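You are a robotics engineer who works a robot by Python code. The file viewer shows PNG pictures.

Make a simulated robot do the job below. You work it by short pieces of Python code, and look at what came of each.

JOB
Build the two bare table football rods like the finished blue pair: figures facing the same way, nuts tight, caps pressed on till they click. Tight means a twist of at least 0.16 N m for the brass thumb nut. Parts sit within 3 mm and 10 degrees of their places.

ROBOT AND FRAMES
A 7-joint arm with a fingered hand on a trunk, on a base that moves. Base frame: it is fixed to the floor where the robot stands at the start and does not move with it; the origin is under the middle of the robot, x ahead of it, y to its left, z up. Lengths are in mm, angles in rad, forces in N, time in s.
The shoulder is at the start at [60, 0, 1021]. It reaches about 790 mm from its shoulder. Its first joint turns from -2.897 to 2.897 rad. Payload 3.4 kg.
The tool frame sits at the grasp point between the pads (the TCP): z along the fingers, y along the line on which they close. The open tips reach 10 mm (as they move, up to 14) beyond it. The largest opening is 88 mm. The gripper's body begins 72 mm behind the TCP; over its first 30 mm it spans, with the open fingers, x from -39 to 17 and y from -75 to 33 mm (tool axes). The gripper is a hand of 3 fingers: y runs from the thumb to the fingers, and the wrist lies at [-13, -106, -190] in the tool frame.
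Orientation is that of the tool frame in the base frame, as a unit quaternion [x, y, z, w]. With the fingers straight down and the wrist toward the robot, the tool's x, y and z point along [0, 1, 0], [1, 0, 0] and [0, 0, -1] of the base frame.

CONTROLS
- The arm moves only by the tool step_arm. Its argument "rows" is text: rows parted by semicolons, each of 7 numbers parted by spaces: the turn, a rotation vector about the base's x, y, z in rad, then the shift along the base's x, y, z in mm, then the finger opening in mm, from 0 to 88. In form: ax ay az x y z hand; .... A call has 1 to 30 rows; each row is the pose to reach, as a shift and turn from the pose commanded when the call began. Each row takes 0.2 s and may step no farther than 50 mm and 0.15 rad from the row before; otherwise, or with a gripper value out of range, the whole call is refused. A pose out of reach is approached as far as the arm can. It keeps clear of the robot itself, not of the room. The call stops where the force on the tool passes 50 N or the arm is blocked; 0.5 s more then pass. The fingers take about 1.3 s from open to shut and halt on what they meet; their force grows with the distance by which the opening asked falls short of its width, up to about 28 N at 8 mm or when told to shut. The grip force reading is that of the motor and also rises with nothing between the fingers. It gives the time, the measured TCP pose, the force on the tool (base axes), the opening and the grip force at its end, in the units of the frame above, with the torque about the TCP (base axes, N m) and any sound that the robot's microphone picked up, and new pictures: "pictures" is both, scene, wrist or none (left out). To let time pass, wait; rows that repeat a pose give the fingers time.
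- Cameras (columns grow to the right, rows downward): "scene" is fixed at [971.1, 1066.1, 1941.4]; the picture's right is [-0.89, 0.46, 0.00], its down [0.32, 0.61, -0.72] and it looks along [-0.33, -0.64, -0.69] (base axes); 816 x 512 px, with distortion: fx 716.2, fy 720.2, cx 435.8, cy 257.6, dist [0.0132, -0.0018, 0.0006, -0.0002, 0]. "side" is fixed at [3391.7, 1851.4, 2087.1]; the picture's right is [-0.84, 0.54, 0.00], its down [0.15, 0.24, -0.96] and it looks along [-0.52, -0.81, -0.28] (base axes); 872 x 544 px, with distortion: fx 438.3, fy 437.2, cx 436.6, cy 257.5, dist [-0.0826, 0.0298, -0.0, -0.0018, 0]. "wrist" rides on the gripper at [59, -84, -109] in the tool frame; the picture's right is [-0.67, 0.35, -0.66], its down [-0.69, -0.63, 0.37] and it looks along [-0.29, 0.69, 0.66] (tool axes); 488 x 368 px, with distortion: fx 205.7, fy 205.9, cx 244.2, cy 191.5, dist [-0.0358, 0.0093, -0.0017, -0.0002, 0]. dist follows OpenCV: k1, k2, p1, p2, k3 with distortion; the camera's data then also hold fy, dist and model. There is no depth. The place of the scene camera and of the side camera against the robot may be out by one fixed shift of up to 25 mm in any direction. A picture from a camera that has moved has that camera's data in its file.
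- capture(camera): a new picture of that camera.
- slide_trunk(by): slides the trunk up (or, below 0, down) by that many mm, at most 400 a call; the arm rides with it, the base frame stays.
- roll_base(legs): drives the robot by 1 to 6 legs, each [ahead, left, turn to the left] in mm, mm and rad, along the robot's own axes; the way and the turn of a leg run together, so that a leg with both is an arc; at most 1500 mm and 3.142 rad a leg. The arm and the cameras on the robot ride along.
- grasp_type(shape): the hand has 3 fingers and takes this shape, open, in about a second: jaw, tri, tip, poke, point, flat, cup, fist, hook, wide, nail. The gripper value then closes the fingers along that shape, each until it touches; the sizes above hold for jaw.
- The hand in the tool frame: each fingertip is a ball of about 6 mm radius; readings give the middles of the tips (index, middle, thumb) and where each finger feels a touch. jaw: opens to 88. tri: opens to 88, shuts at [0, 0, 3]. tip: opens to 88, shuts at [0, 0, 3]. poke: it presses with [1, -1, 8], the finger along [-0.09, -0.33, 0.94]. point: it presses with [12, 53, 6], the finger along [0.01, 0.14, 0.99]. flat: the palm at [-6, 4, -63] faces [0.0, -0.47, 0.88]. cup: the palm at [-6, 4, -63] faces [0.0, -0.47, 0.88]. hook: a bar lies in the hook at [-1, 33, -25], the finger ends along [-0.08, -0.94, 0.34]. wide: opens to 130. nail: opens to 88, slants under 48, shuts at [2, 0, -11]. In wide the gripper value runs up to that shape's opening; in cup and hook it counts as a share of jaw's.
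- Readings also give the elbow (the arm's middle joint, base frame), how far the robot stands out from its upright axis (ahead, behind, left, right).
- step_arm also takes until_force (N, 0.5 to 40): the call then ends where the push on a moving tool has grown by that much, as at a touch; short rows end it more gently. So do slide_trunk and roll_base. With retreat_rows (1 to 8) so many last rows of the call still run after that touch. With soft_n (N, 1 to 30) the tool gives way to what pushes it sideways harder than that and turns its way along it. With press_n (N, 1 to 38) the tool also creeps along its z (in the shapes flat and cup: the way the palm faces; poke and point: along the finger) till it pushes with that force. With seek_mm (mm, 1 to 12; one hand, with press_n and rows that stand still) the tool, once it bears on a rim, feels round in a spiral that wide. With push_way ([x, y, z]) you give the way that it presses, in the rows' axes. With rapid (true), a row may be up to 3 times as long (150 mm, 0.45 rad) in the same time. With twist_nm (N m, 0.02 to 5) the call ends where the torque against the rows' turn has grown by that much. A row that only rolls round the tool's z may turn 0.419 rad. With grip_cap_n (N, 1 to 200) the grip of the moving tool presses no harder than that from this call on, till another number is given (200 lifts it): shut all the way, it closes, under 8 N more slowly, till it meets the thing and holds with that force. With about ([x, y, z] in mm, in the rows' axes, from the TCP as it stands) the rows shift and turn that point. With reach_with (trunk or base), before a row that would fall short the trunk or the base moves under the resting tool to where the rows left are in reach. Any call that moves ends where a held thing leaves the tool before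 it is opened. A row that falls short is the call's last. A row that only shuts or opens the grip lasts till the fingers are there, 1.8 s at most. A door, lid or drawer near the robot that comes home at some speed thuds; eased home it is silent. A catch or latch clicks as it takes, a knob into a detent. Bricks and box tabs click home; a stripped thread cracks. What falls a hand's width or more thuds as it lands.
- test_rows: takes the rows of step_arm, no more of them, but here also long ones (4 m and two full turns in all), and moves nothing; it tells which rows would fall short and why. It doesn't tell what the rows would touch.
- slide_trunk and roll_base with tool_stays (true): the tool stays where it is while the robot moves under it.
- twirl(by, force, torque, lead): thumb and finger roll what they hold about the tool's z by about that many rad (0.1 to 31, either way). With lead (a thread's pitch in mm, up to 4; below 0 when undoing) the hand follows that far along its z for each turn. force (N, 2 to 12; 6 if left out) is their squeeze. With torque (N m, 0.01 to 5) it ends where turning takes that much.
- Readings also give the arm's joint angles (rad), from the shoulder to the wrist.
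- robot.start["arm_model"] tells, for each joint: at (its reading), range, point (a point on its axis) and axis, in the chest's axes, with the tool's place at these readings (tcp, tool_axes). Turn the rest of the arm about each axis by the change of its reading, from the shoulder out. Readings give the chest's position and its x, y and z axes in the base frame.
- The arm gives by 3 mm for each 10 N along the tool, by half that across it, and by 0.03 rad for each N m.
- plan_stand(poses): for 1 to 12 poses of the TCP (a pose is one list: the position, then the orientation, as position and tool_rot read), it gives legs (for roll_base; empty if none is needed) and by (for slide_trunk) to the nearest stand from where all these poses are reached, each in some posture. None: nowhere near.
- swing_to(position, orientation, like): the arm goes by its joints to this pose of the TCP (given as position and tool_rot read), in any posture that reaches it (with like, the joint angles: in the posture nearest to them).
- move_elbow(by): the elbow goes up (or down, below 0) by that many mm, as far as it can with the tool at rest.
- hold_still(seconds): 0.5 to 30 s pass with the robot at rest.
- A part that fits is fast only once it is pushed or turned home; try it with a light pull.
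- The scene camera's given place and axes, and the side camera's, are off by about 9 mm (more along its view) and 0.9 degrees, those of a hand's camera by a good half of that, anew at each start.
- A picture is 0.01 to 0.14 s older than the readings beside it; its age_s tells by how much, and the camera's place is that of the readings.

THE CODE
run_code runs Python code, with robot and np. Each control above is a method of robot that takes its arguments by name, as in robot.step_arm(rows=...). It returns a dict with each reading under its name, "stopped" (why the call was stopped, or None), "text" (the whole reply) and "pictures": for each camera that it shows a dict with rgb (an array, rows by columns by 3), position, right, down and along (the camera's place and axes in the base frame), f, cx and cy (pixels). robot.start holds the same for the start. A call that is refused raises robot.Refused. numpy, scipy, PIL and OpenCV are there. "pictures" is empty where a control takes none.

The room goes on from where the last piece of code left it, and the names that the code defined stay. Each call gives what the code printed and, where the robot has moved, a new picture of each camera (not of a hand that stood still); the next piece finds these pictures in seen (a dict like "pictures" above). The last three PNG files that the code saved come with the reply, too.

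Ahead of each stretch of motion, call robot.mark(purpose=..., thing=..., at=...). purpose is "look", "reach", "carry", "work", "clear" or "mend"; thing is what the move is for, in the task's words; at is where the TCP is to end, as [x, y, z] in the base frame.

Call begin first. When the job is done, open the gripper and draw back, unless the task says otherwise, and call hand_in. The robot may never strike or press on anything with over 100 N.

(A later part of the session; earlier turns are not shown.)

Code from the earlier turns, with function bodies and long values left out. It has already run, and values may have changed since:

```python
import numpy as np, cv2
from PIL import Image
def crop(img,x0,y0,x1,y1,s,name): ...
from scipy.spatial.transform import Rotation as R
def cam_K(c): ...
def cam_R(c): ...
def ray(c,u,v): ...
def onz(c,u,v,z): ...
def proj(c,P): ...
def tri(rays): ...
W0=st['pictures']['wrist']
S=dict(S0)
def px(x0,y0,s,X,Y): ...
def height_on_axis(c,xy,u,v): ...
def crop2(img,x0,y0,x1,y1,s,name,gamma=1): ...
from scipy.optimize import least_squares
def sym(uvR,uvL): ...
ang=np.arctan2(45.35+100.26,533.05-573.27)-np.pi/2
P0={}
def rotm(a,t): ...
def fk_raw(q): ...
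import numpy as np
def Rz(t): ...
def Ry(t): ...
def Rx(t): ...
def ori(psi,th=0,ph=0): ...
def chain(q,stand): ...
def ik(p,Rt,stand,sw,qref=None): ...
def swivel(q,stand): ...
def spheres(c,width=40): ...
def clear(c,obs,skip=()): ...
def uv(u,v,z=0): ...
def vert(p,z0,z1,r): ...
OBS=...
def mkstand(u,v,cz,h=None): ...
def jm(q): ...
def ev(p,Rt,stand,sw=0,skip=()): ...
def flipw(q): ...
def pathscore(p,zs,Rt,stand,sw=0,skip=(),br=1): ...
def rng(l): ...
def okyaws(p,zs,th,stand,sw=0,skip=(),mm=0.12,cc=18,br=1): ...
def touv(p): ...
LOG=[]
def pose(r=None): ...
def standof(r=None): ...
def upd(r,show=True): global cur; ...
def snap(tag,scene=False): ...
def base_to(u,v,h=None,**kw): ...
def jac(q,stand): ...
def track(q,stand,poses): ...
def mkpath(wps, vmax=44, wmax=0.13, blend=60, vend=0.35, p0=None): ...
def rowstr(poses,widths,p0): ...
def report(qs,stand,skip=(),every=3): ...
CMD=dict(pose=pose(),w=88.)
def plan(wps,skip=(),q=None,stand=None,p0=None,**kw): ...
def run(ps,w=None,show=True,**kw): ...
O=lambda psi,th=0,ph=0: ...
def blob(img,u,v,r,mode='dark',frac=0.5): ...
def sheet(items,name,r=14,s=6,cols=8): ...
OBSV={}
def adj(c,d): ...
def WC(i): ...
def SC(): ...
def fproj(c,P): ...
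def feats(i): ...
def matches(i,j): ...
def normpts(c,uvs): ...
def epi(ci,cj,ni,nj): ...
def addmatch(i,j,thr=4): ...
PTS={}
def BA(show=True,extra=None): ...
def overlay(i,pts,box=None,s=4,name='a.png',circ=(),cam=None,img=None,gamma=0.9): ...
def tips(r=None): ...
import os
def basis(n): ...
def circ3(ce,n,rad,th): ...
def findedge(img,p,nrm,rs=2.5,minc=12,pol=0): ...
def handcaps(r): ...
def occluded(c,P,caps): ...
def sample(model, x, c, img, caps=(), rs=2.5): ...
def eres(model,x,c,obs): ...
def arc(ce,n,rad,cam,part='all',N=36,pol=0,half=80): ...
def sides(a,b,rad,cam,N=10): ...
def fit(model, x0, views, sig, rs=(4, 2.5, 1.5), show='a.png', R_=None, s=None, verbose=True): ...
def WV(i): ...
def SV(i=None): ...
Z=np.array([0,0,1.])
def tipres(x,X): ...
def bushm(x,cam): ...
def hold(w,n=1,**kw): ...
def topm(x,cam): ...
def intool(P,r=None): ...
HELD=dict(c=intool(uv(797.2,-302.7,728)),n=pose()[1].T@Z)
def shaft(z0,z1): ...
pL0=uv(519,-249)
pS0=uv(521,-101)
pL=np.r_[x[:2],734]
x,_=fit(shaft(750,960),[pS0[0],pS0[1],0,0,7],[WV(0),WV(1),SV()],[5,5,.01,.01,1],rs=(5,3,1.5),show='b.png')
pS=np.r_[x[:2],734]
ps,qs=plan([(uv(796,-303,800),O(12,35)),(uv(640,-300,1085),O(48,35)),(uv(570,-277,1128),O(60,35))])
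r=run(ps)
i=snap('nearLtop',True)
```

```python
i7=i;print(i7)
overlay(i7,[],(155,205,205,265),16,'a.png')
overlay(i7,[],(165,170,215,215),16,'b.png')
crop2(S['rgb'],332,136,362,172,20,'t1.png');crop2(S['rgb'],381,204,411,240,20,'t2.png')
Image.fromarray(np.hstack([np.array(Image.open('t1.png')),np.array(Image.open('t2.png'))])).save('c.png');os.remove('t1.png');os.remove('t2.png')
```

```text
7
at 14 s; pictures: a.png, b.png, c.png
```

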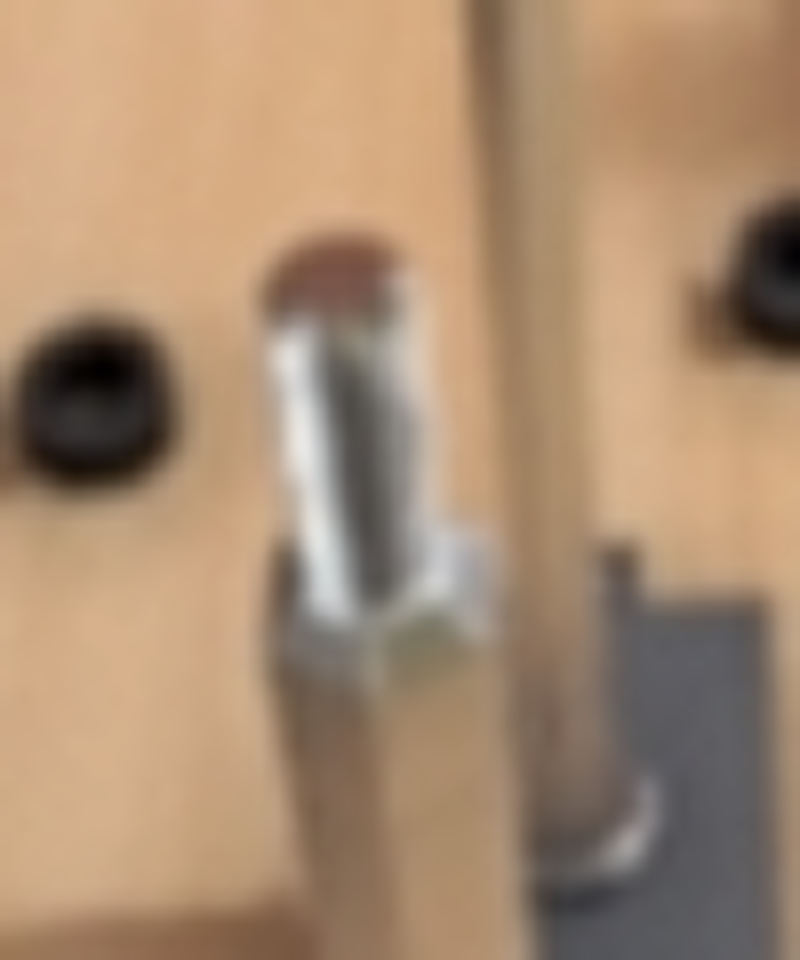

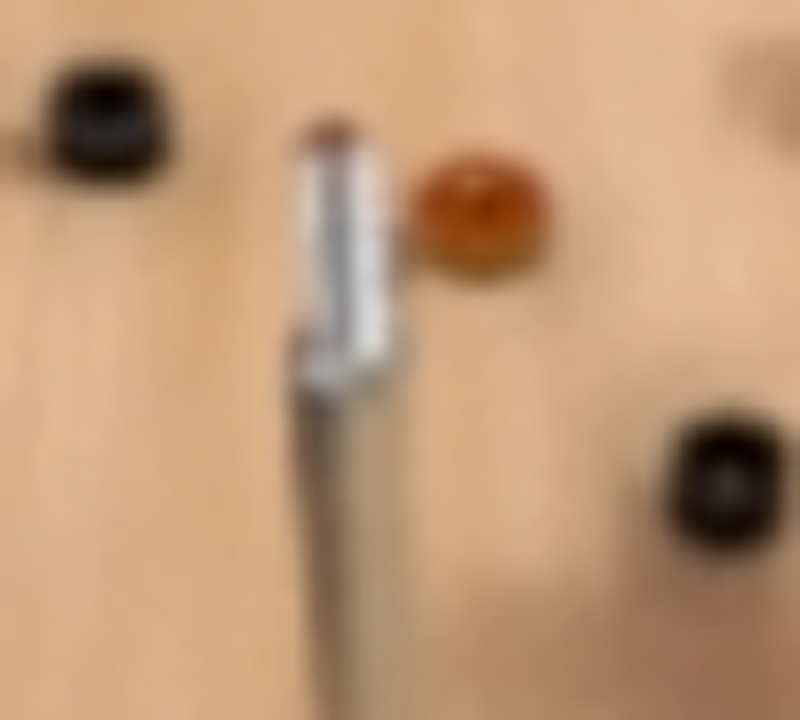

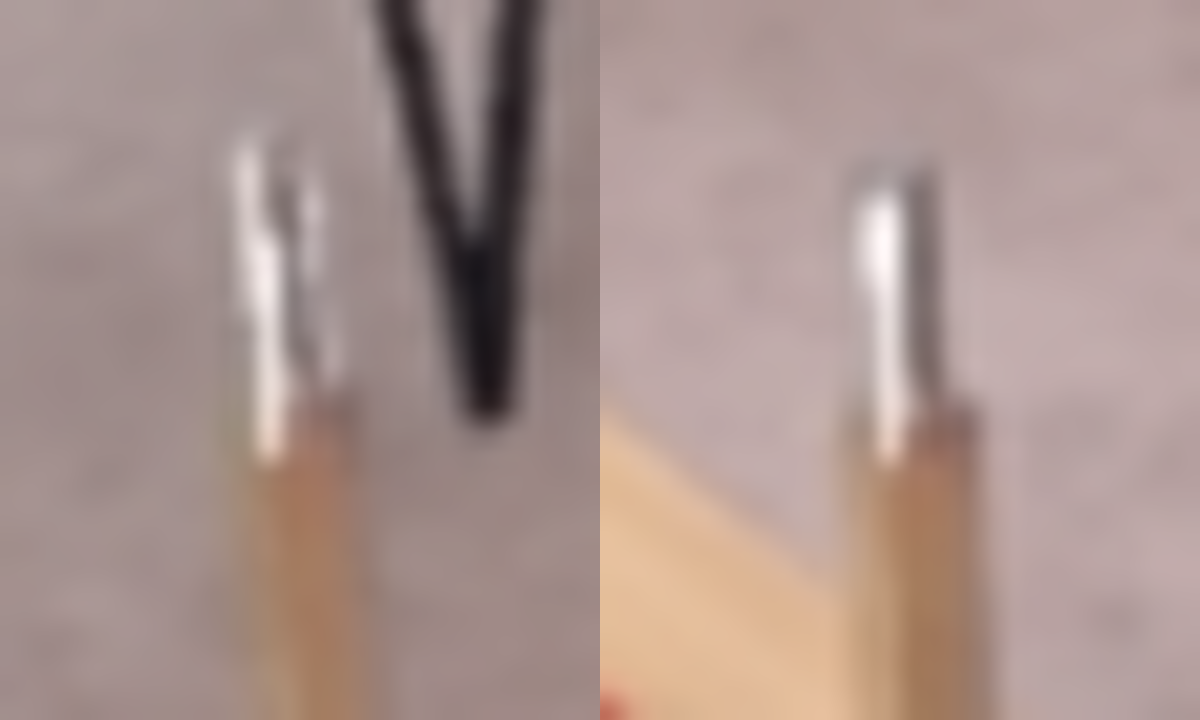

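```python
OBSV[(7,'g1')]=blob(LOG[7]['w']['rgb'],*px(0,80,4,1010,816),6)[0]
OBSV[(7,'cap2')]=blob(LOG[7]['w']['rgb'],331,314,9,'red')[0]
items=[]
for k,w7 in dict(b1=(820,568),b2=(642,600),b3=(842,480),b4=(686,390)).items():
    OBSV[(7,k)]=blob(LOG[7]['w']['rgb'],*px(0,80,4,*w7),11,frac=0.55)[0]
    OBSV[('S',k)]=blob(S['rgb'],*fproj(S,P0[k]-[0,0,10])[0],16,frac=0.55)[0]
OBSV[(0,'b1')]=blob(W0['rgb'],*px(0,0,4,150,50),0+12,frac=0.55)[0]; OBSV.pop((0,'b1'))
OBSV[(7,'Ltop')]=np.array(px(155,205,16,340,280));OBSV[('S','Ltop')]=np.array(px(332,136,20,275,160))
OBSV[(7,'Stop')]=np.array(px(165,170,16,336,137));OBSV[('S','Stop')]=np.array(px(381,204,20,295,180))
def bright(img,u,v,r):return blob(255-np.repeat(img.min(2)[...,None],3,2),u,v,r)[0]
OBSV[(7,'scrL')]=bright(LOG[7]['w']['rgb'],*px(0,80,4,760,1096),5)
OBSV[(3,'scrL')]=bright(LOG[3]['w']['rgb'],*px(0,0,3,49,867),11)
OBSV[(0,'scrL')]=bright(LOG[0]['w']['rgb'],*px(0,0,4,739,558),4)
for k in [(7,'g1'),(7,'cap2'),(7,'b1'),(7,'b2'),(7,'b3'),(7,'b4'),('S','b1'),('S','b2'),('S','b3'),('S','b4'),(7,'scrL'),(3,'scrL'),(0,'scrL')]:
    items.append((S['rgb'] if k[0]=='S' else LOG[k[0]]['w']['rgb'],OBSV[k],str(k),[OBSV[k]]))
sheet(items,'a.png',r=11,s=7,cols=7)
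OBSV[(5,'g2')]=blob(LOG[5]['w']['rgb'],240,225,18)[0]
addmatch(4,5);addmatch(3,5);addmatch(3,7);addmatch(4,7);addmatch(5,7)
BA(extra=tipres)
```

```text
4 5 266 252 0.16 0.56
3 5 106 87 0.25 0.71
3 7 23 5 0.13 0.23
4 7 15 5 0.12 0.5
wrist [-0.62 -1.02 -2.73] [-0.66  0.56 -0.24] sd [0.61 0.76 0.74] [0.06 0.07 0.06]
scene [-5.  -0.4 27.5] [-0.06  0.23  0.85]
{0: 0.11, 1: 0.1, 2: 0.09, 3: 0.12, 4: 0.22, 5: 0.13, 7: 1.25, 'S': 0.12}
Ltop [ 521.5 -248.2 1097.2] [0.7 0.8 1.1]
Stop [ 523.   -99.5 1008.8] [0.8 1.  1.2]
b1 [561.8  13.4 700.6] [1.3 1.1 1.6]
b2 [437.   -3.5 708.7] [1.  0.9 1.4]
b3 [587.4 109.  708.2] [1.  1.  1.5]
b4 [452.9 220.8 708.5] [1.2 1.1 1.6]
cap1 [ 404.1 -321.8  708.6] [1.7 1.8 2.6]
cap2 [ 865.9 -280.2  707.7] [1.2 1.1 1.6]
g1 [ 675.8 -188.   726.8] [0.7 0.7 1. ]
g2 [ 797.5 -303.2  727. ] [0.7 0.7 1.1]
n1 [644.3 -71.5 712.8] [0.7 0.7 1. ]
r1 [ 501.3 -465.6  732. ] [0.7 0.7 1.1]
r2 [ 447.4 -601.6  733.4] [0.8 0.9 1.8]
scrL [ 524.6 -306.9  705. ] [0.7 0.7 1.1]
tA [ 670.1 -386.1  784. ] [0.7 0.7 1. ]
tB [ 669.8 -445.9  813.8] [0.7 0.7 1. ]
tC [ 668.6 -505.5  784.5] [0.9 0.8 1.1]
tD [ 668.2 -565.4  814.7] [0.9 0.7 1.2]
y [ 769.1 -435.8  731.9] [0.8 0.8 1.2]
at 14 s; pictures: a.png
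```

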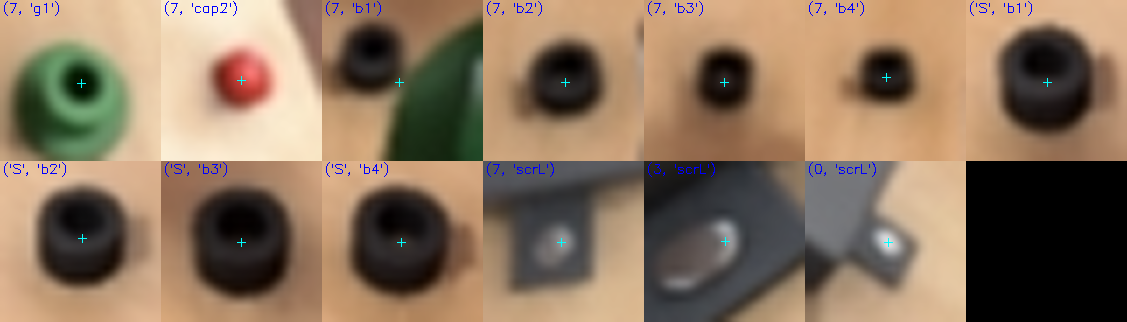

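```python
OBSV[(7,'b1')]=OBSV[(7,'b1')]+[-27/7,-22/7];OBSV[(7,'scrL')]=OBSV[(7,'scrL')]+[-8/7,4/7];OBSV[(3,'scrL')]=OBSV[(3,'scrL')]+[-4,2.1]
BA(extra=tipres)
def hexrod(z0,z1,ztop=None,N=24):
    # x: x,y at z=900, slopes, corner radius, yaw of a corner, tip radius
    def m(x,cam):
        ax=lambda z:np.array([x[0]+x[2]*(z-900),x[1]+x[3]*(z-900),z]);a,b=ax(z0),ax(z1);P=a+np.outer(np.linspace(0,1,N),b-a);n=(b-a)/np.linalg.norm(b-a)
        cs=np.array([[np.cos(x[5]+k*np.pi/3),np.sin(x[5]+k*np.pi/3),0] for k in range(6)])*x[4];d=a-cam
        an=np.array([np.arctan2(np.cross(d,d+c_)[2],d[:2]@(d+c_)[:2]) for c_ in cs])
        out=[(P+cs[an.argmax()],np.tile(n,(N,1)),0),(P+cs[an.argmin()],np.tile(n,(N,1)),0)]
        if ztop:out+=sides(ax(ztop-26),ax(ztop-3),x[6],cam,N=8)
        return out
    return m
xL,_=fit(hexrod(745,1055,1097),[pL[0],pL[1],0,0,7.3,ang+np.pi/2,4],[WV(0),WV(1),WV(7),SV()],[5,5,.002,.002,1,.3,.5],rs=(2.5,1.5));print(touv(np.r_[xL[:2],900]),xL[2:].round(4),np.degrees(xL[5]-ang))
xS,_=fit(hexrod(745,965,1008),[pS[0],pS[1],0,0,7.3,ang+np.pi/2,4],[WV(0),WV(1),WV(7),SV()],[5,5,.002,.002,1,.3,.5],rs=(2.5,1.5),show='b.png');print(touv(np.r_[xS[:2],900]),xS[2:].round(4),np.degrees(xS[5]-ang))
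for i in (6,7):
    p,Rm=pose(LOG[i]['r']);n=Rm@HELD['n']
    x,_=fit(topm,np.r_[p+Rm@HELD['c'],n[:2]/n[2],8.05,13.65],[WV(i)],[2,2,.1,.1,.1,.1,.1],show='c.png');print(intool(x[:3],LOG[i]['r']).round(2),x[3:].round(3))
```

```text
wrist [-0.6  -1.04 -2.49] [-0.65  0.56 -0.23] sd [0.61 0.76 0.76] [0.06 0.07 0.06]
scene [-5.  -0.9 27.1] [-0.07  0.23  0.84]
{0: 0.13, 1: 0.11, 2: 0.09, 3: 0.11, 4: 0.22, 5: 0.12, 7: 0.18, 'S': 0.12}
Ltop [ 521.6 -248.2 1097.4] [0.7 0.8 1.1]
Stop [ 523.2  -99.5 1009. ] [0.8 1.  1.1]
b1 [566.   18.9 709.4] [0.9 1.  1.4]
b2 [437.2  -3.3 709. ] [1.  0.9 1.4]
b3 [587.5 109.1 708.4] [1.  1.  1.5]
b4 [453.  220.9 708.8] [1.2 1.1 1.6]
cap1 [ 404.2 -321.8  708.6] [1.7 1.8 2.6]
cap2 [ 866.1 -280.2  707.7] [1.3 1.1 1.6]
g1 [ 676.  -188.   726.8] [0.7 0.7 1. ]
g2 [ 797.7 -303.2  727. ] [0.7 0.7 1.1]
n1 [644.4 -71.6 712.8] [0.7 0.7 1. ]
r1 [ 501.4 -465.6  732. ] [0.7 0.7 1.1]
r2 [ 447.6 -601.6  733.4] [0.8 0.9 1.8]
scrL [ 521.9 -307.2  707.2] [0.7 0.7 1.2]
tA [ 670.3 -386.1  784. ] [0.7 0.7 1. ]
tB [ 670.  -445.9  813.8] [0.7 0.7 1. ]
tC [ 668.7 -505.5  784.5] [0.9 0.8 1.1]
tD [ 668.4 -565.3  814.6] [0.9 0.7 1.2]
y [ 769.3 -435.8  731.9] [0.8 0.7 1.2]
 fit rms [0.24, 0.4, 0.15, 0.35] sd [0.08 0.09 0.   0.   0.06 0.05 0.12]
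[ 521.6 -250.3  900. ] [ 0.0021 -0.0008  7.3193  1.6805  1.8381] 80.84476425948442
 fit rms [0.76, 0.66, 0.26, 0.18] sd [0.09 0.17 0.   0.   0.08 0.03 0.14]
[ 523.  -100.5  900. ] [0.004  0.0093 7.3964 1.8495 0.0046] 90.52733705774384
 fit rms [0.15] sd [0.1  0.17 0.1  0.02 0.03 0.06 0.08]
[ 2.01 -0.58 -3.59] [ 0.037 -0.007  8.063 13.636]
 fit rms [0.31] sd [0.13 0.21 0.1  0.03 0.03 0.09 0.14]
[ 2.54 -1.69 -3.23] [ 0.089  0.045  8.071 13.777]
at 14 s; pictures: a.png, b.png, c.png
```

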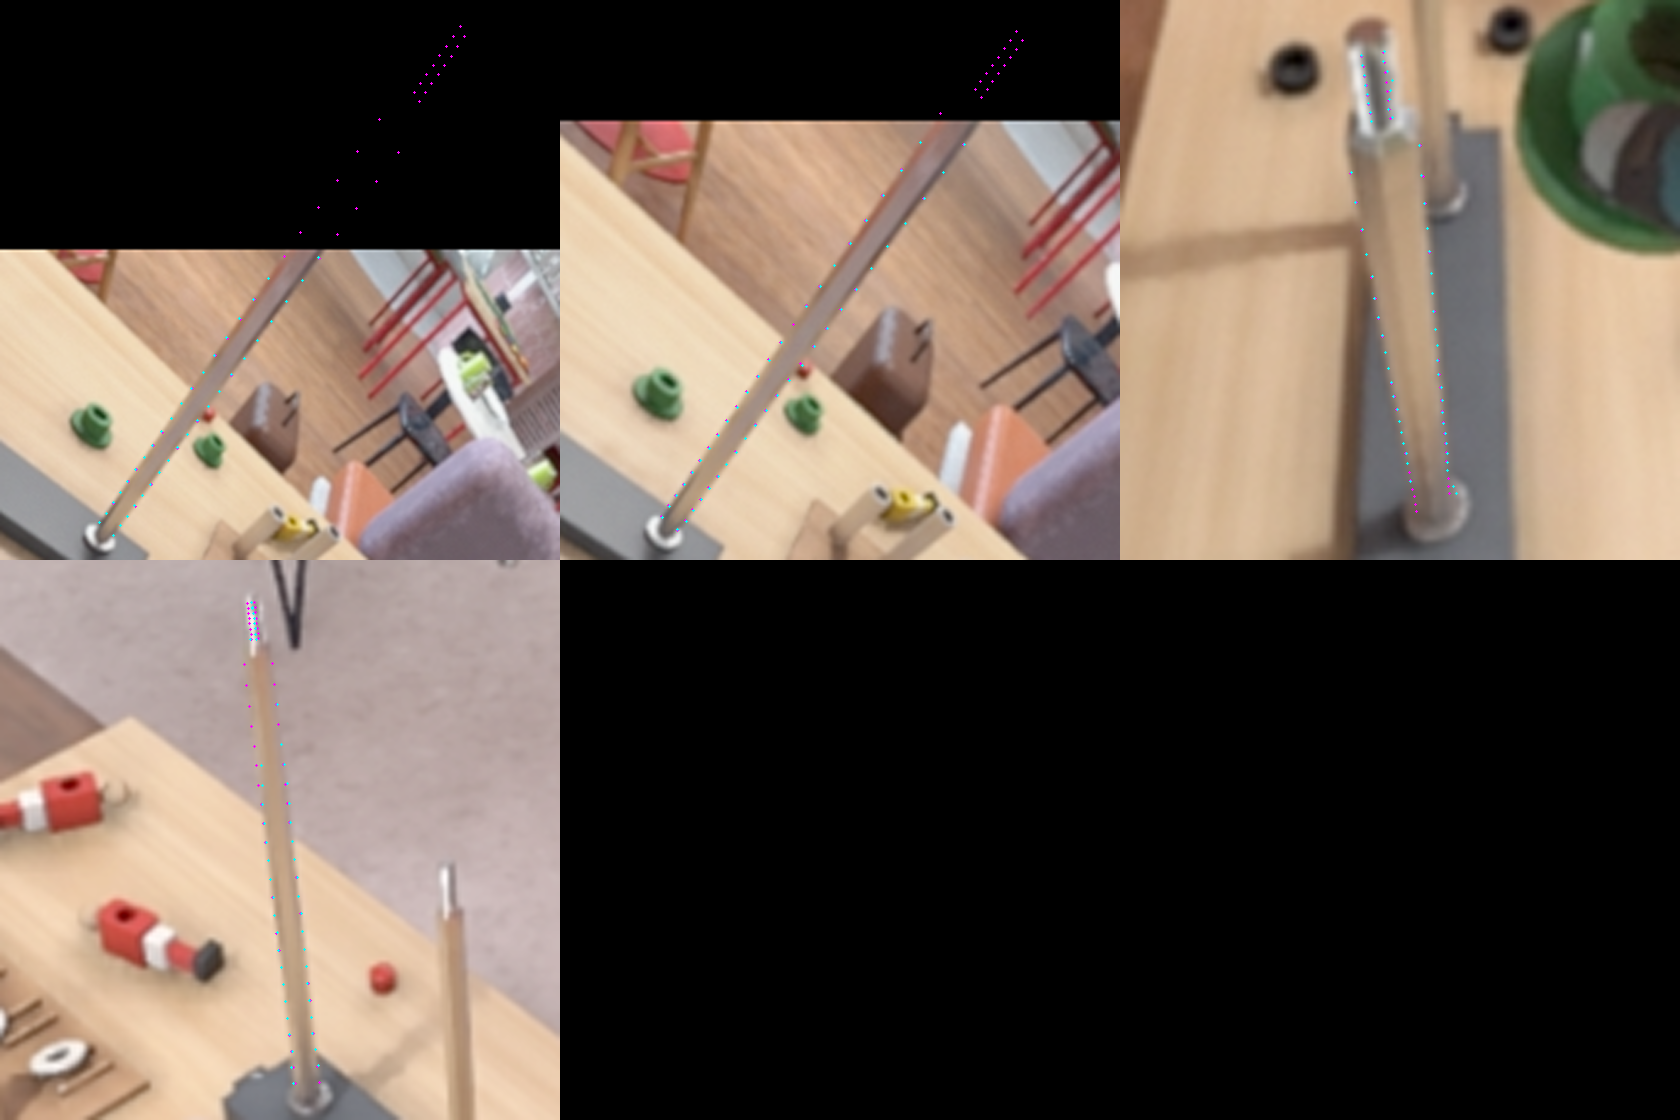

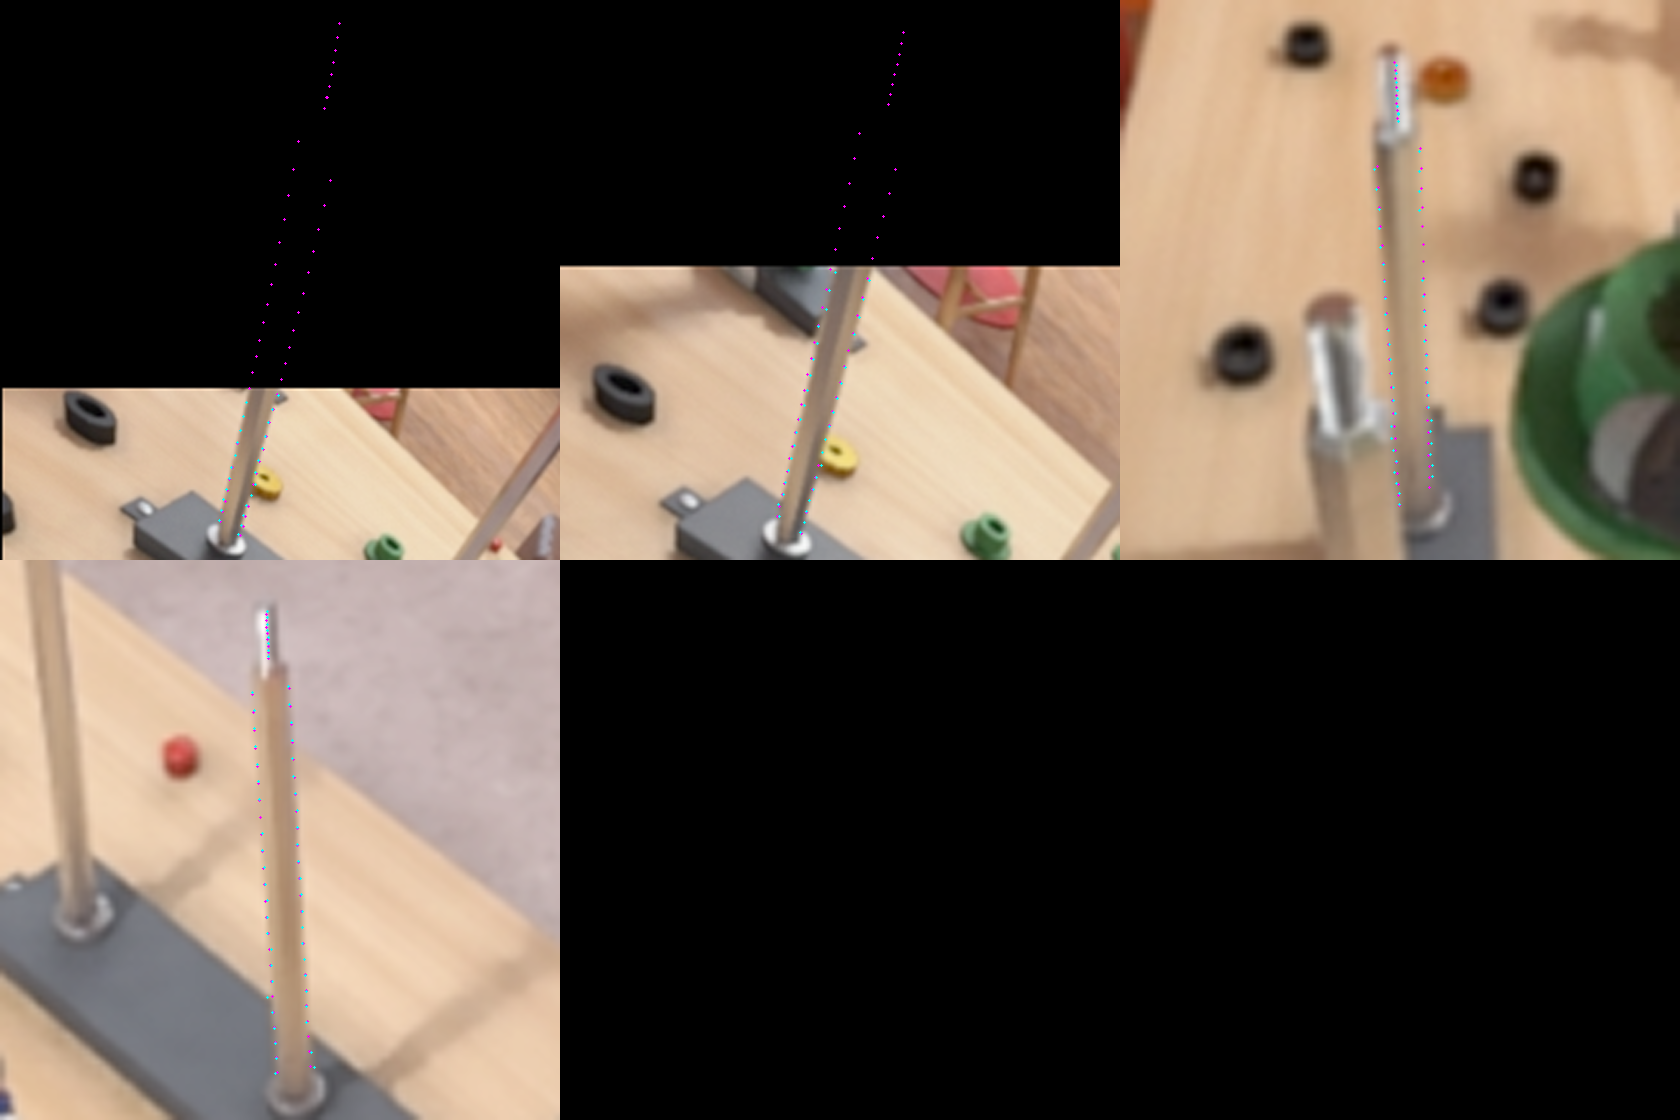

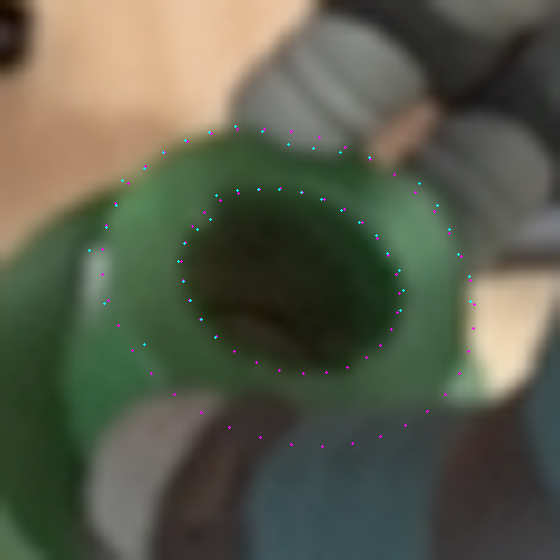

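```python
def bush2(x,cam):
    c=x[:3];n=np.array([x[3],x[4],1.]);n/=np.linalg.norm(n);rb,ro,rf,hb,hf=x[5:10]
    return [arc(c,n,rb,cam,N=30),arc(c,n,ro,cam,'far',N=30,half=70),arc(c-n*(hb+hf),n,rf,cam,'near',half=80),arc(c-n*hb,n,rf,cam,'far',half=88)]
p,Rm=pose(LOG[5]['r'])
x5,_=fit(bush2,np.r_[PTS['g2'],0,0,8.05,13.65,22,18,6],[WV(5),WV(4)],[1,1,.1,.001,.001,.2,.2,.5,2,2],show='a.png');print(touv(x5[:3]),x5[3:].round(3))
dim=x5[5:]
for i in (6,7):
    p,Rm=pose(LOG[i]['r']);n=Rm@HELD['n']
    x,_=fit(bush2,np.r_[p+Rm@HELD['c'],n[:2]/n[2],dim],[WV(i)],[2,2,.5,.1,.1]+[.02]*5,show='b.png' if i==6 else 'c.png');print(intool(x[:3],LOG[i]['r']).round(2),x[3:].round(3),(Rm.T@np.r_[x[3:5],1]).round(3))
```

```text
fit rms [0.16, 0.51] sd [0.09 0.08 0.1  0.   0.   0.05 0.09 0.16 0.46 1.08]
[ 797.6 -303.1  727. ] [ 0.    -0.     8.06  13.651 22.089 18.968  7.985]
 fit rms [0.19] sd [0.41 0.32 0.63 0.01 0.01 0.02 0.02 0.02 0.02 0.02]
[ 1.33  0.41 -2.26] [-0.002 -0.015  8.061 13.652 22.087 18.968  7.984] [ 0.56  -0.009 -0.829]
 fit rms [0.33] sd [0.15 0.46 0.6  0.01 0.01 0.02 0.02 0.02 0.02 0.02]
[ 1.    0.48 -0.61] [ 0.088 -0.054  8.059 13.654 22.087 18.968  7.984] [ 0.494 -0.031 -0.875]
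at 14 s; pictures: a.png, b.png, c.png
```

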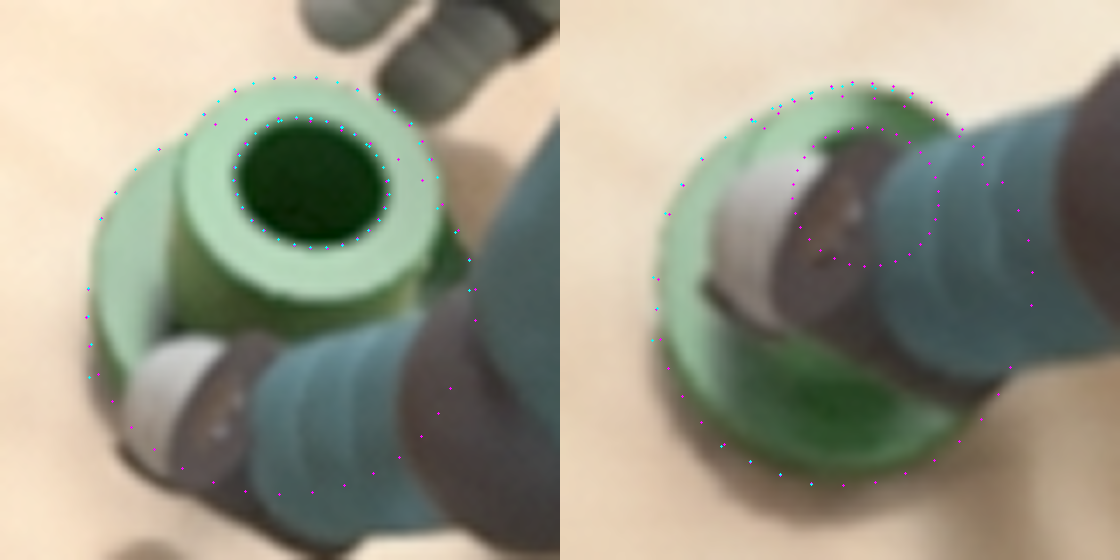

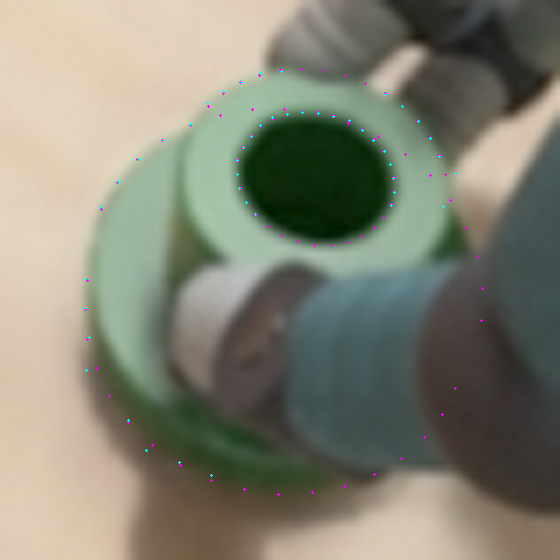

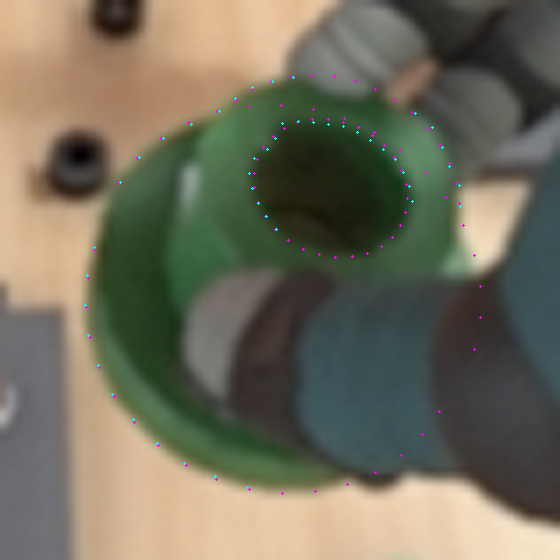

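```python
def cmp(ids,box=(195,185,285,285),s=6,name='a.png',gamma=0.7):
    ts=[]
    for i in ids:
        x0,y0,x1,y1=box;t=cv2.resize(((LOG[i]['w']['rgb'][y0:y1,x0:x1]/255.)**gamma*255).astype(np.uint8),None,fx=s,fy=s,interpolation=cv2.INTER_CUBIC).copy()
        for gx in range(0,x1-x0,10):
            for gy in range(0,y1-y0,10):cv2.circle(t,(gx*s,gy*s),1,(255,0,255),-1)
        ts.append(t)
    Image.fromarray(np.hstack(ts)).save(name)
cmp([6,7],s=8)
```

```text
at 14 s; pictures: a.png
```

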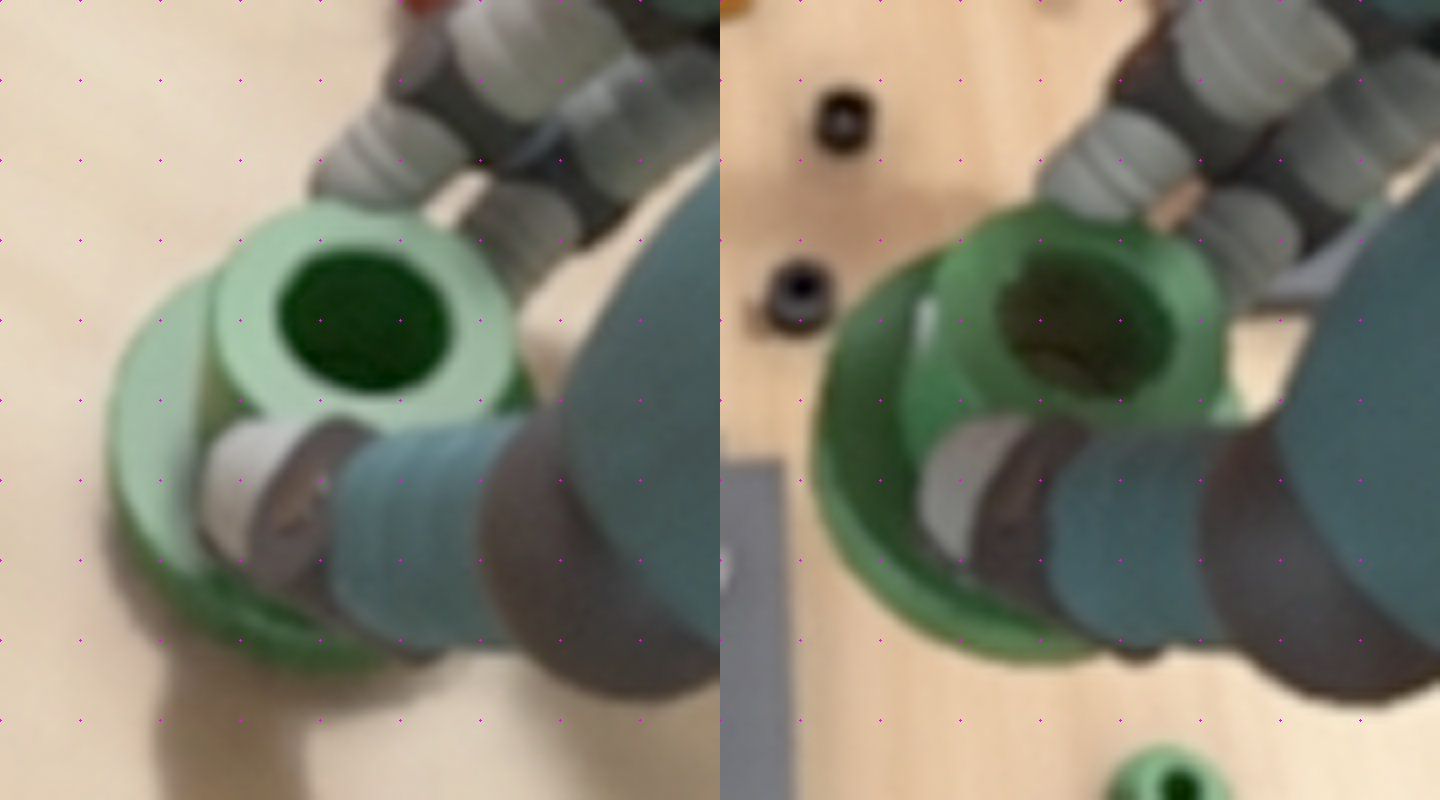

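```python
RL=uv(521.7,-249.6);RS=uv(523.2,-100.2);ZL=1097.;ZS=1008.
def sync():CMD['pose']=pose()
def tcp_for(pt_tool,target,Rm):return np.array(target,float)-Rm@pt_tool
n=np.array([0.494,-0.031,-0.875]);n/=np.linalg.norm(n);HELD=dict(c=np.array([1.2,0.4,-1.3]),n=n)
bot=HELD['c']-25*n
Rm=O(60,31);sync()
tgt=tcp_for(bot,RL+[0,0,ZL+5],Rm);print(touv(tgt))
ps,qs=plan([(tgt,Rm)],vmax=30)
r=run(ps);i=snap('aboveL',True);print(r['fingertips'],r.get('touch'))
def fitbush(i,show='a.png'):
    p,Rm=pose(LOG[i]['r']);n=Rm@HELD['n']
    x,_=fit(bush2,np.r_[p+Rm@HELD['c'],n[:2]/n[2],dim],[WV(i)],[1,1,.5,.1,.1]+[.02]*5,show=show);n=np.r_[x[3:5],1];n/=np.linalg.norm(n)
    HELD['c']=intool(x[:3],LOG[i]['r']);HELD['n']=Rm.T@n
    print('top',touv(x[:3]),'bottom',touv(x[:3]-25*n),'tool',HELD['c'].round(2),HELD['n'].round(3))
fitbush(i)
```

```text
[ 522.  -251.1 1125.2]
 rows 4 minclear (78, 'L', 'hand') at 3 jm 0.37 at 0 min|q6| 1.55 end q [ 0.08 -0.07 -0.12  1.95  0.77  1.55 -1.2 ] sw 0.01 maxdq 0.1
t 15.8 stop None uv [ 522.2 -253.7 1124.4] F [0.9, 0.6, 0.0] w 20.0 12.2 q [ 0.08 -0.07 -0.12  1.95  0.76  1.55 -1.2 ] sw 0.01 cz 1082.0
[[4.4, 15.5, 3.1], [-9.6, 14.8, 2.9], [0.3, -17.1, 1.9]] [[5.4, 12.4, 2.7], [-9.4, 11.7, 3.9], [0.5, -12.9, 1.5]]
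 fit rms [0.35] sd [0.14 0.37 0.5  0.01 0.01 0.02 0.02 0.02 0.02 0.02]
top [ 521.6 -251.6 1125.9] bottom [ 521.  -250.7 1101. ] tool [ 2.2  1.5 -0.5] [ 0.482 -0.025 -0.876]
at 16 s; pictures: scene, wrist, side, a.png
```

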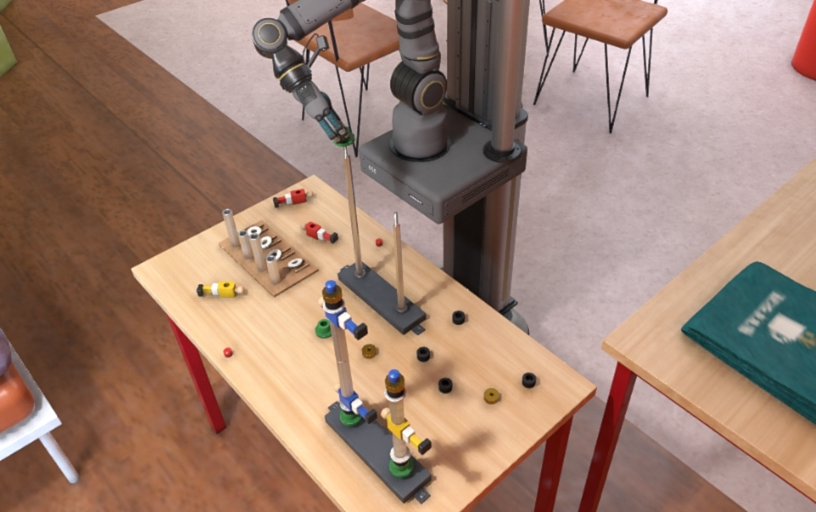

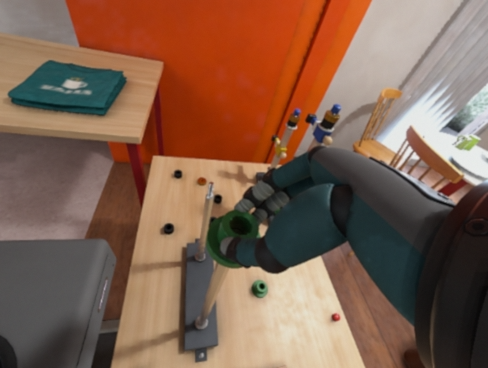

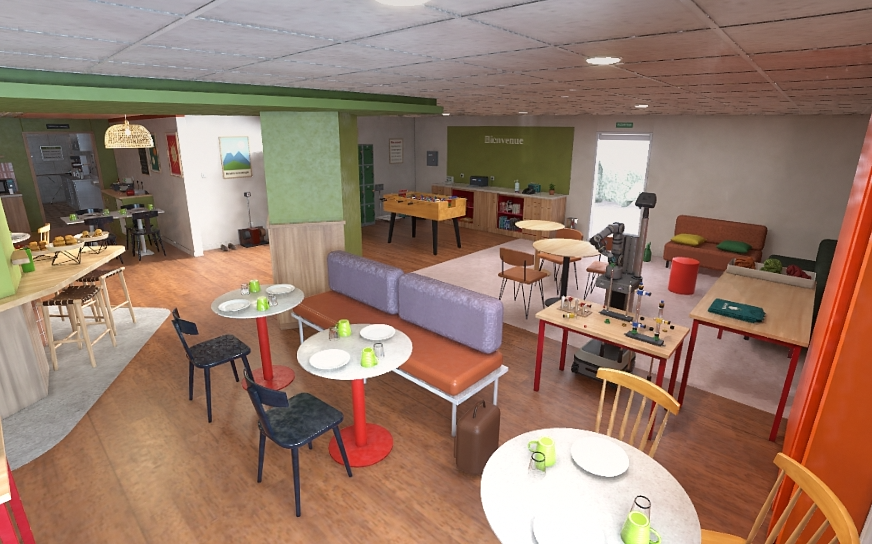

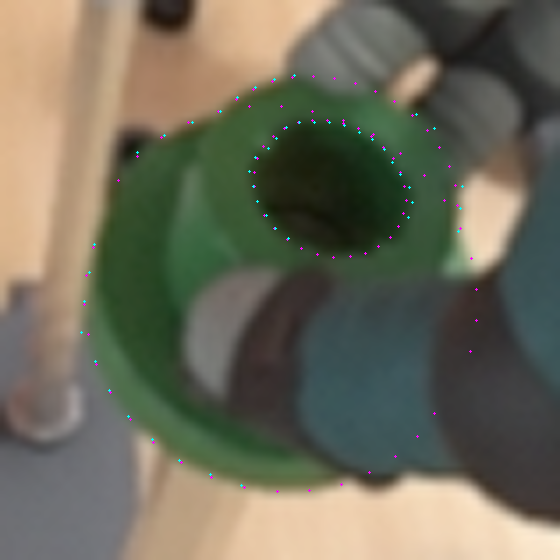

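```python
for k,l in enumerate(LOG):
    p,Rm=pose(l['r']);c=l['w']
    print(k,((c['position']-p)@Rm).round(2),(cam_R(c)@Rm).round(4).ravel(),c['age_s'])
r=robot.capture(camera='wrist');print(r['text'],r['taken'])
print(r['pictures']['wrist']['position'],LOG[-1]['w']['position'])
```

```text
0 [  57.75  -84.25 -106.9 ] [-0.6716  0.3489 -0.6537 -0.684  -0.6311  0.3658 -0.285   0.6928  0.6625] 0.047
1 [  57.15  -83.15 -108.1 ] [-0.6707  0.3482 -0.6549 -0.6849 -0.6298  0.3665 -0.2848  0.6943  0.661 ] 0.039
2 [  59.23  -84.42 -107.56] [-0.6691  0.3489 -0.6562 -0.6854 -0.6308  0.3637 -0.2871  0.6931  0.6612] 0.039
3 [  58.07  -84.63 -108.66] [-0.671   0.3491 -0.6541 -0.6848 -0.63    0.3661 -0.2843  0.6937  0.6619] 0.05
4 [  57.89  -85.58 -108.48] [-0.6722  0.3468 -0.6542 -0.6835 -0.6303  0.3682 -0.2847  0.6946  0.6606] 0.047
5 [  58.28  -84.53 -108.64] [-0.6714  0.3466 -0.6551 -0.6836 -0.6308  0.367  -0.286   0.6942  0.6605] 0.046
6 [  58.14  -84.3  -108.79] [-0.671   0.3492 -0.6541 -0.6845 -0.631   0.3652 -0.2852  0.6928  0.6623] 0.028
7 [  58.85  -84.68 -107.34] [-0.6682  0.3481 -0.6574 -0.6859 -0.6305  0.3633 -0.2881  0.6937  0.6602] 0.041
8 [  60.17  -84.21 -107.91] [-0.6699  0.3468 -0.6566 -0.6847 -0.6305  0.3656 -0.2872  0.6945  0.6597] 0.022
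taken 
[ 553.9 -187.3 1248.4] [ 553.9 -187.3 1248.4]
at 16 s; pictures: none, as the robot has not moved
```

```python
def autoobs(i,keys):
    c=WC(i);items=[]
    for k in keys:
        u,v=fproj(c,PTS[k])[0];d=np.linalg.norm(PTS[k]-c['position'])
        rad={'b':24,'c':15}.get(k[0],11)*206/d
        b=blob(LOG[i]['w']['rgb'],u,v,max(4,int(rad+1.5)),'red' if k[0]=='c' else 'dark',frac=0.55 if k[0]=='b' else 0.5)
        if b is None:continue
        e=b[0]-[u,v];print(k,e.round(2),end='; ')
        if np.linalg.norm(e)<1.5:OBSV[(i,k)]=b[0]
    print()
autoobs(8,['g1','cap2','b2','b3','b4'])
addmatch(7,8)
Rm_mount=R.from_matrix(np.mean([cam_R(l['w'])@pose(l['r'])[1] for l in LOG],0)).as_matrix()
t_mount=np.mean([(l['w']['position']-pose(l['r'])[0])@pose(l['r'])[1] for l in LOG],0);print(t_mount,Rm_mount)
def resect(i):
    ks=[k for (v,k) in OBSV if v==i and k in PTS];o=np.array([OBSV[(i,k)] for k in ks]);P=np.array([PTS[k] for k in ks])
    f=lambda d:np.r_[((fproj(adj(WC(i),d),P)-o)/0.2).ravel(),d[:3]/2,d[3:]/0.004]
    r=least_squares(f,np.zeros(6),loss='soft_l1');return r.x
for i in (0,1,2,3,7,8):
    d=resect(i);p,Rm=pose(LOG[i]['r']);dd=cam_R(LOG[i]['w'])@(p+Rm@t_mount-LOG[i]['w']['position'])
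    print(i,d[:3].round(2),(d[3:]*1000).round(1),' reading-based cam would differ by',dd.round(2),(R.from_matrix(cam_R(LOG[i]['w'])@(Rm_mount@Rm.T).T).as_rotvec()*1000).round(1))
```

```text
g1 [-0.6  -0.17]; cap2 [-0.27  0.33]; b2 [-0.39 -0.07]; b3 [-0.36 -0.17]; b4 [-0.25 -0.02]; 
7 8 156 141 0.07 0.97
[  58.39256425  -84.41631355 -108.04192211] [[-0.67057271  0.34806134 -0.65512254]
 [-0.68457897 -0.63056022  0.36571225]
 [-0.28580392  0.69371977  0.66111194]]
0 [1.17 0.91 0.44] [ 2.5  0.2 -0.4]  reading-based cam would differ by [ 0.26 -0.75 -1.06] [ 0.5  1.8 -0.7]
1 [-0.16  0.31 -0.63] [ 0.5 -0.3  0.1]  reading-based cam would differ by [-1.31 -0.03 -1.2 ] [-1.1  0.4 -0.1]
2 [-0.12  0.54  0.11] [ 0.3 -1.3  1.2]  reading-based cam would differ by [ 0.88  0.39 -0.08] [ 1.3 -0.6  1.8]
3 [-0.38 -0.17  0.1 ] [-1.2  0.2  0.3]  reading-based cam would differ by [-0.54 -0.13  0.47] [-0.7  1.5  0. ]
7 [-0.11  0.14  0.48] [-0.8  0.5  1.6]  reading-based cam would differ by [ 0.86 -0.11 -0.15] [ 1.2 -2.1  2.5]
8 [1.45 0.72 0.48] [ 0.8 -0.7 -0.9]  reading-based cam would differ by [1.2  1.3  0.28] [-0.  -2.1  0.2]
at 16 s; pictures: none, as the robot has not moved
```

```python
def avgcam(i):
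    l=LOG[i]
    if 'w0' not in l:
        l['w0']=dict(l['w']);p,Rm=pose(l['r']);c=dict(l['w'])
        c['position']=(np.array(c['position'])+p+Rm@t_mount)/2
        u_,_,v_=np.linalg.svd(cam_R(c)+Rm_mount@Rm.T);c['right'],c['down'],c['along']=u_@v_;l['w']=c
for i in range(len(LOG)):avgcam(i)
_snap=snap
def snap(tag,scene=False):
    i=_snap(tag,scene);avgcam(i);return i
def tpose(i):
    c=LOG[i]['w'];Rm=cam_R(c).T@Rm_mount;return c['position']-Rm@t_mount,Rm
def intool(P,i):p,Rm=tpose(i);return (np.array(P)-p)@Rm
def sync(i=None):CMD['pose']=pose() if i is None else tpose(i)
src=open('lib3.py').read()
import inspect
BA(extra=tipres,show=False)
print({k:touv(PTS[k]).tolist() for k in ['Ltop','Stop','g1','b1','b2']})
def fitbush(i,show='a.png'):
    p,Rm=tpose(i);n=Rm@HELD['n']
    x,_=fit(bush2,np.r_[p+Rm@HELD['c'],n[:2]/n[2],dim],[WV(i)],[1,1,.5,.1,.1]+[.02]*5,show=show);n=np.r_[x[3:5],1];n/=np.linalg.norm(n)
    HELD['c']=intool(x[:3],i);HELD['n']=Rm.T@n
    print('top',touv(x[:3]),'bottom',touv(x[:3]-25*n),'tool',HELD['c'].round(2),HELD['n'].round(3),'tcp',touv(p))
HELD=dict(c=np.array([1.2,0.4,-1.3]),n=np.array([0.494,-0.031,-0.875]))
fitbush(7,None);HELD['c']=np.array([1.2,0.4,-1.3]);fitbush(8,None)
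xL,_=fit(hexrod(745,1055),[RL[0],RL[1],0,0,7.4,ang+np.pi/2,4],[WV(0),WV(1),WV(7),SV()],[5,5,.0001,.0001,.3,.05,.5],rs=(2.5,1.5),show=None);print(touv(np.r_[xL[:2],900]),xL[2:].round(4))
xL,_=fit(hexrod(745,1010),[RL[0],RL[1],0,0,7.4,ang+np.pi/2,4],[WV(8),SV()],[5,5,.0001,.0001,.3,.05,.5],rs=(2.5,1.5),show='b.png');print(touv(np.r_[xL[:2],900]),xL[2:].round(4))
```

```text
wrist [-0.5  -0.96 -2.7 ] [-0.66  0.58 -0.28] sd [0.6  0.76 0.74] [0.06 0.07 0.06]
scene [-5.2  1.4 25.8] [0.01 0.24 0.82]
{0: 0.14, 1: 0.11, 2: 0.08, 3: 0.11, 4: 0.28, 5: 0.13, 7: 0.15, 8: 0.12, 'S': 0.11}
{'Ltop': [521.7, -248.5, 1097.1], 'Stop': [523.2, -99.5, 1008.5], 'g1': [676.0, -187.9, 726.3], 'b1': [565.8, 18.9, 708.7], 'b2': [436.8, -3.3, 708.4]}
 fit rms [0.33] sd [0.14 0.34 0.42 0.01 0.01 0.02 0.02 0.02 0.02 0.02]
top [ 570.2 -274.5 1128.5] bottom [ 568.5 -272.6 1103.6] tool [ 0.81  0.57 -1.32] [ 0.49  -0.03  -0.871] tcp [ 569.9 -274.9 1126.9]
 fit rms [0.42] sd [0.13 0.37 0.5  0.01 0.01 0.02 0.02 0.02 0.02 0.02]
top [ 522.  -252.8 1126.4] bottom [ 521.5 -251.8 1101.4] tool [ 0.77  0.47 -1.32] [ 0.484 -0.034 -0.875] tcp [ 521.7 -253.2 1124.8]
 fit rms [0.13, 0.25, 0.15, 0.22] sd [0.08 0.07 0.   0.   0.05 0.04 0.5 ]
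[ 521.7 -250.   900. ] [0.     0.     7.3383 1.6623 4.    ]
 fit rms [0.42, 0.17] sd [0.31 1.08 0.   0.   0.09 0.05 0.5 ]
[ 521.6 -249.8  900. ] [-0.      0.      7.3738  1.8462  4.    ]
at 16 s; pictures: b.png
```

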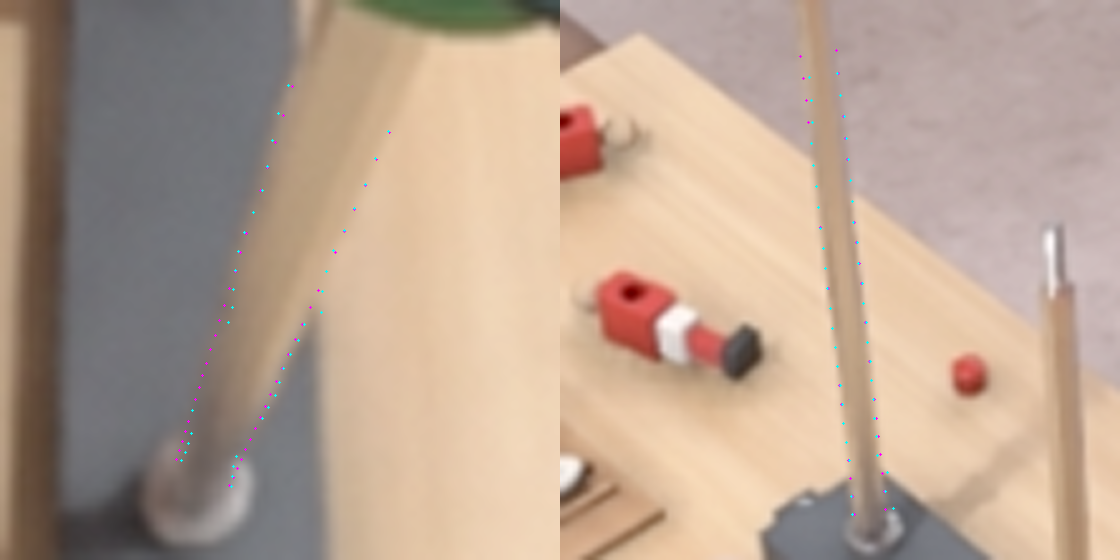

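```python
robot.mark(purpose='carry',thing='green bush onto the long rod',at=[RL[0],RL[1],755])
sync(8);p,Rm=CMD['pose'];d=uv(0.2,2.3)
r=run([(p+d+[0,0,-4],Rm),(p+d+[0,0,-16],Rm),(p+d+[0,0,-29],Rm)])
i=snap('ontip',True)
def down(dz,step,**kw):
    p,Rm=CMD['pose'];n=max(1,int(np.ceil(abs(dz)/step)));return run([(p+[0,0,-dz*(k+1)/n],Rm) for k in range(n)],**kw)
fitbush(i)
```

```text
t 16.9 stop None uv [ 521.9 -250.9 1097.6] F [0.2, 1.1, 0.4] w 19.9 12.0 q [ 0.08 -0.04 -0.12  2.02  0.77  1.48 -1.26] sw 0.01 cz 1082.0
 fit rms [0.47] sd [0.14 0.6  0.8  0.01 0.02 0.02 0.02 0.02 0.02 0.02]
top [ 522.7 -249.8 1098.1] bottom [ 522.2 -248.8 1073.1] tool [ 0.66  0.77 -0.92] [ 0.481 -0.031 -0.876] tcp [ 522.4 -250.5 1096.9]
at 17 s; pictures: scene, wrist, side, a.png
```

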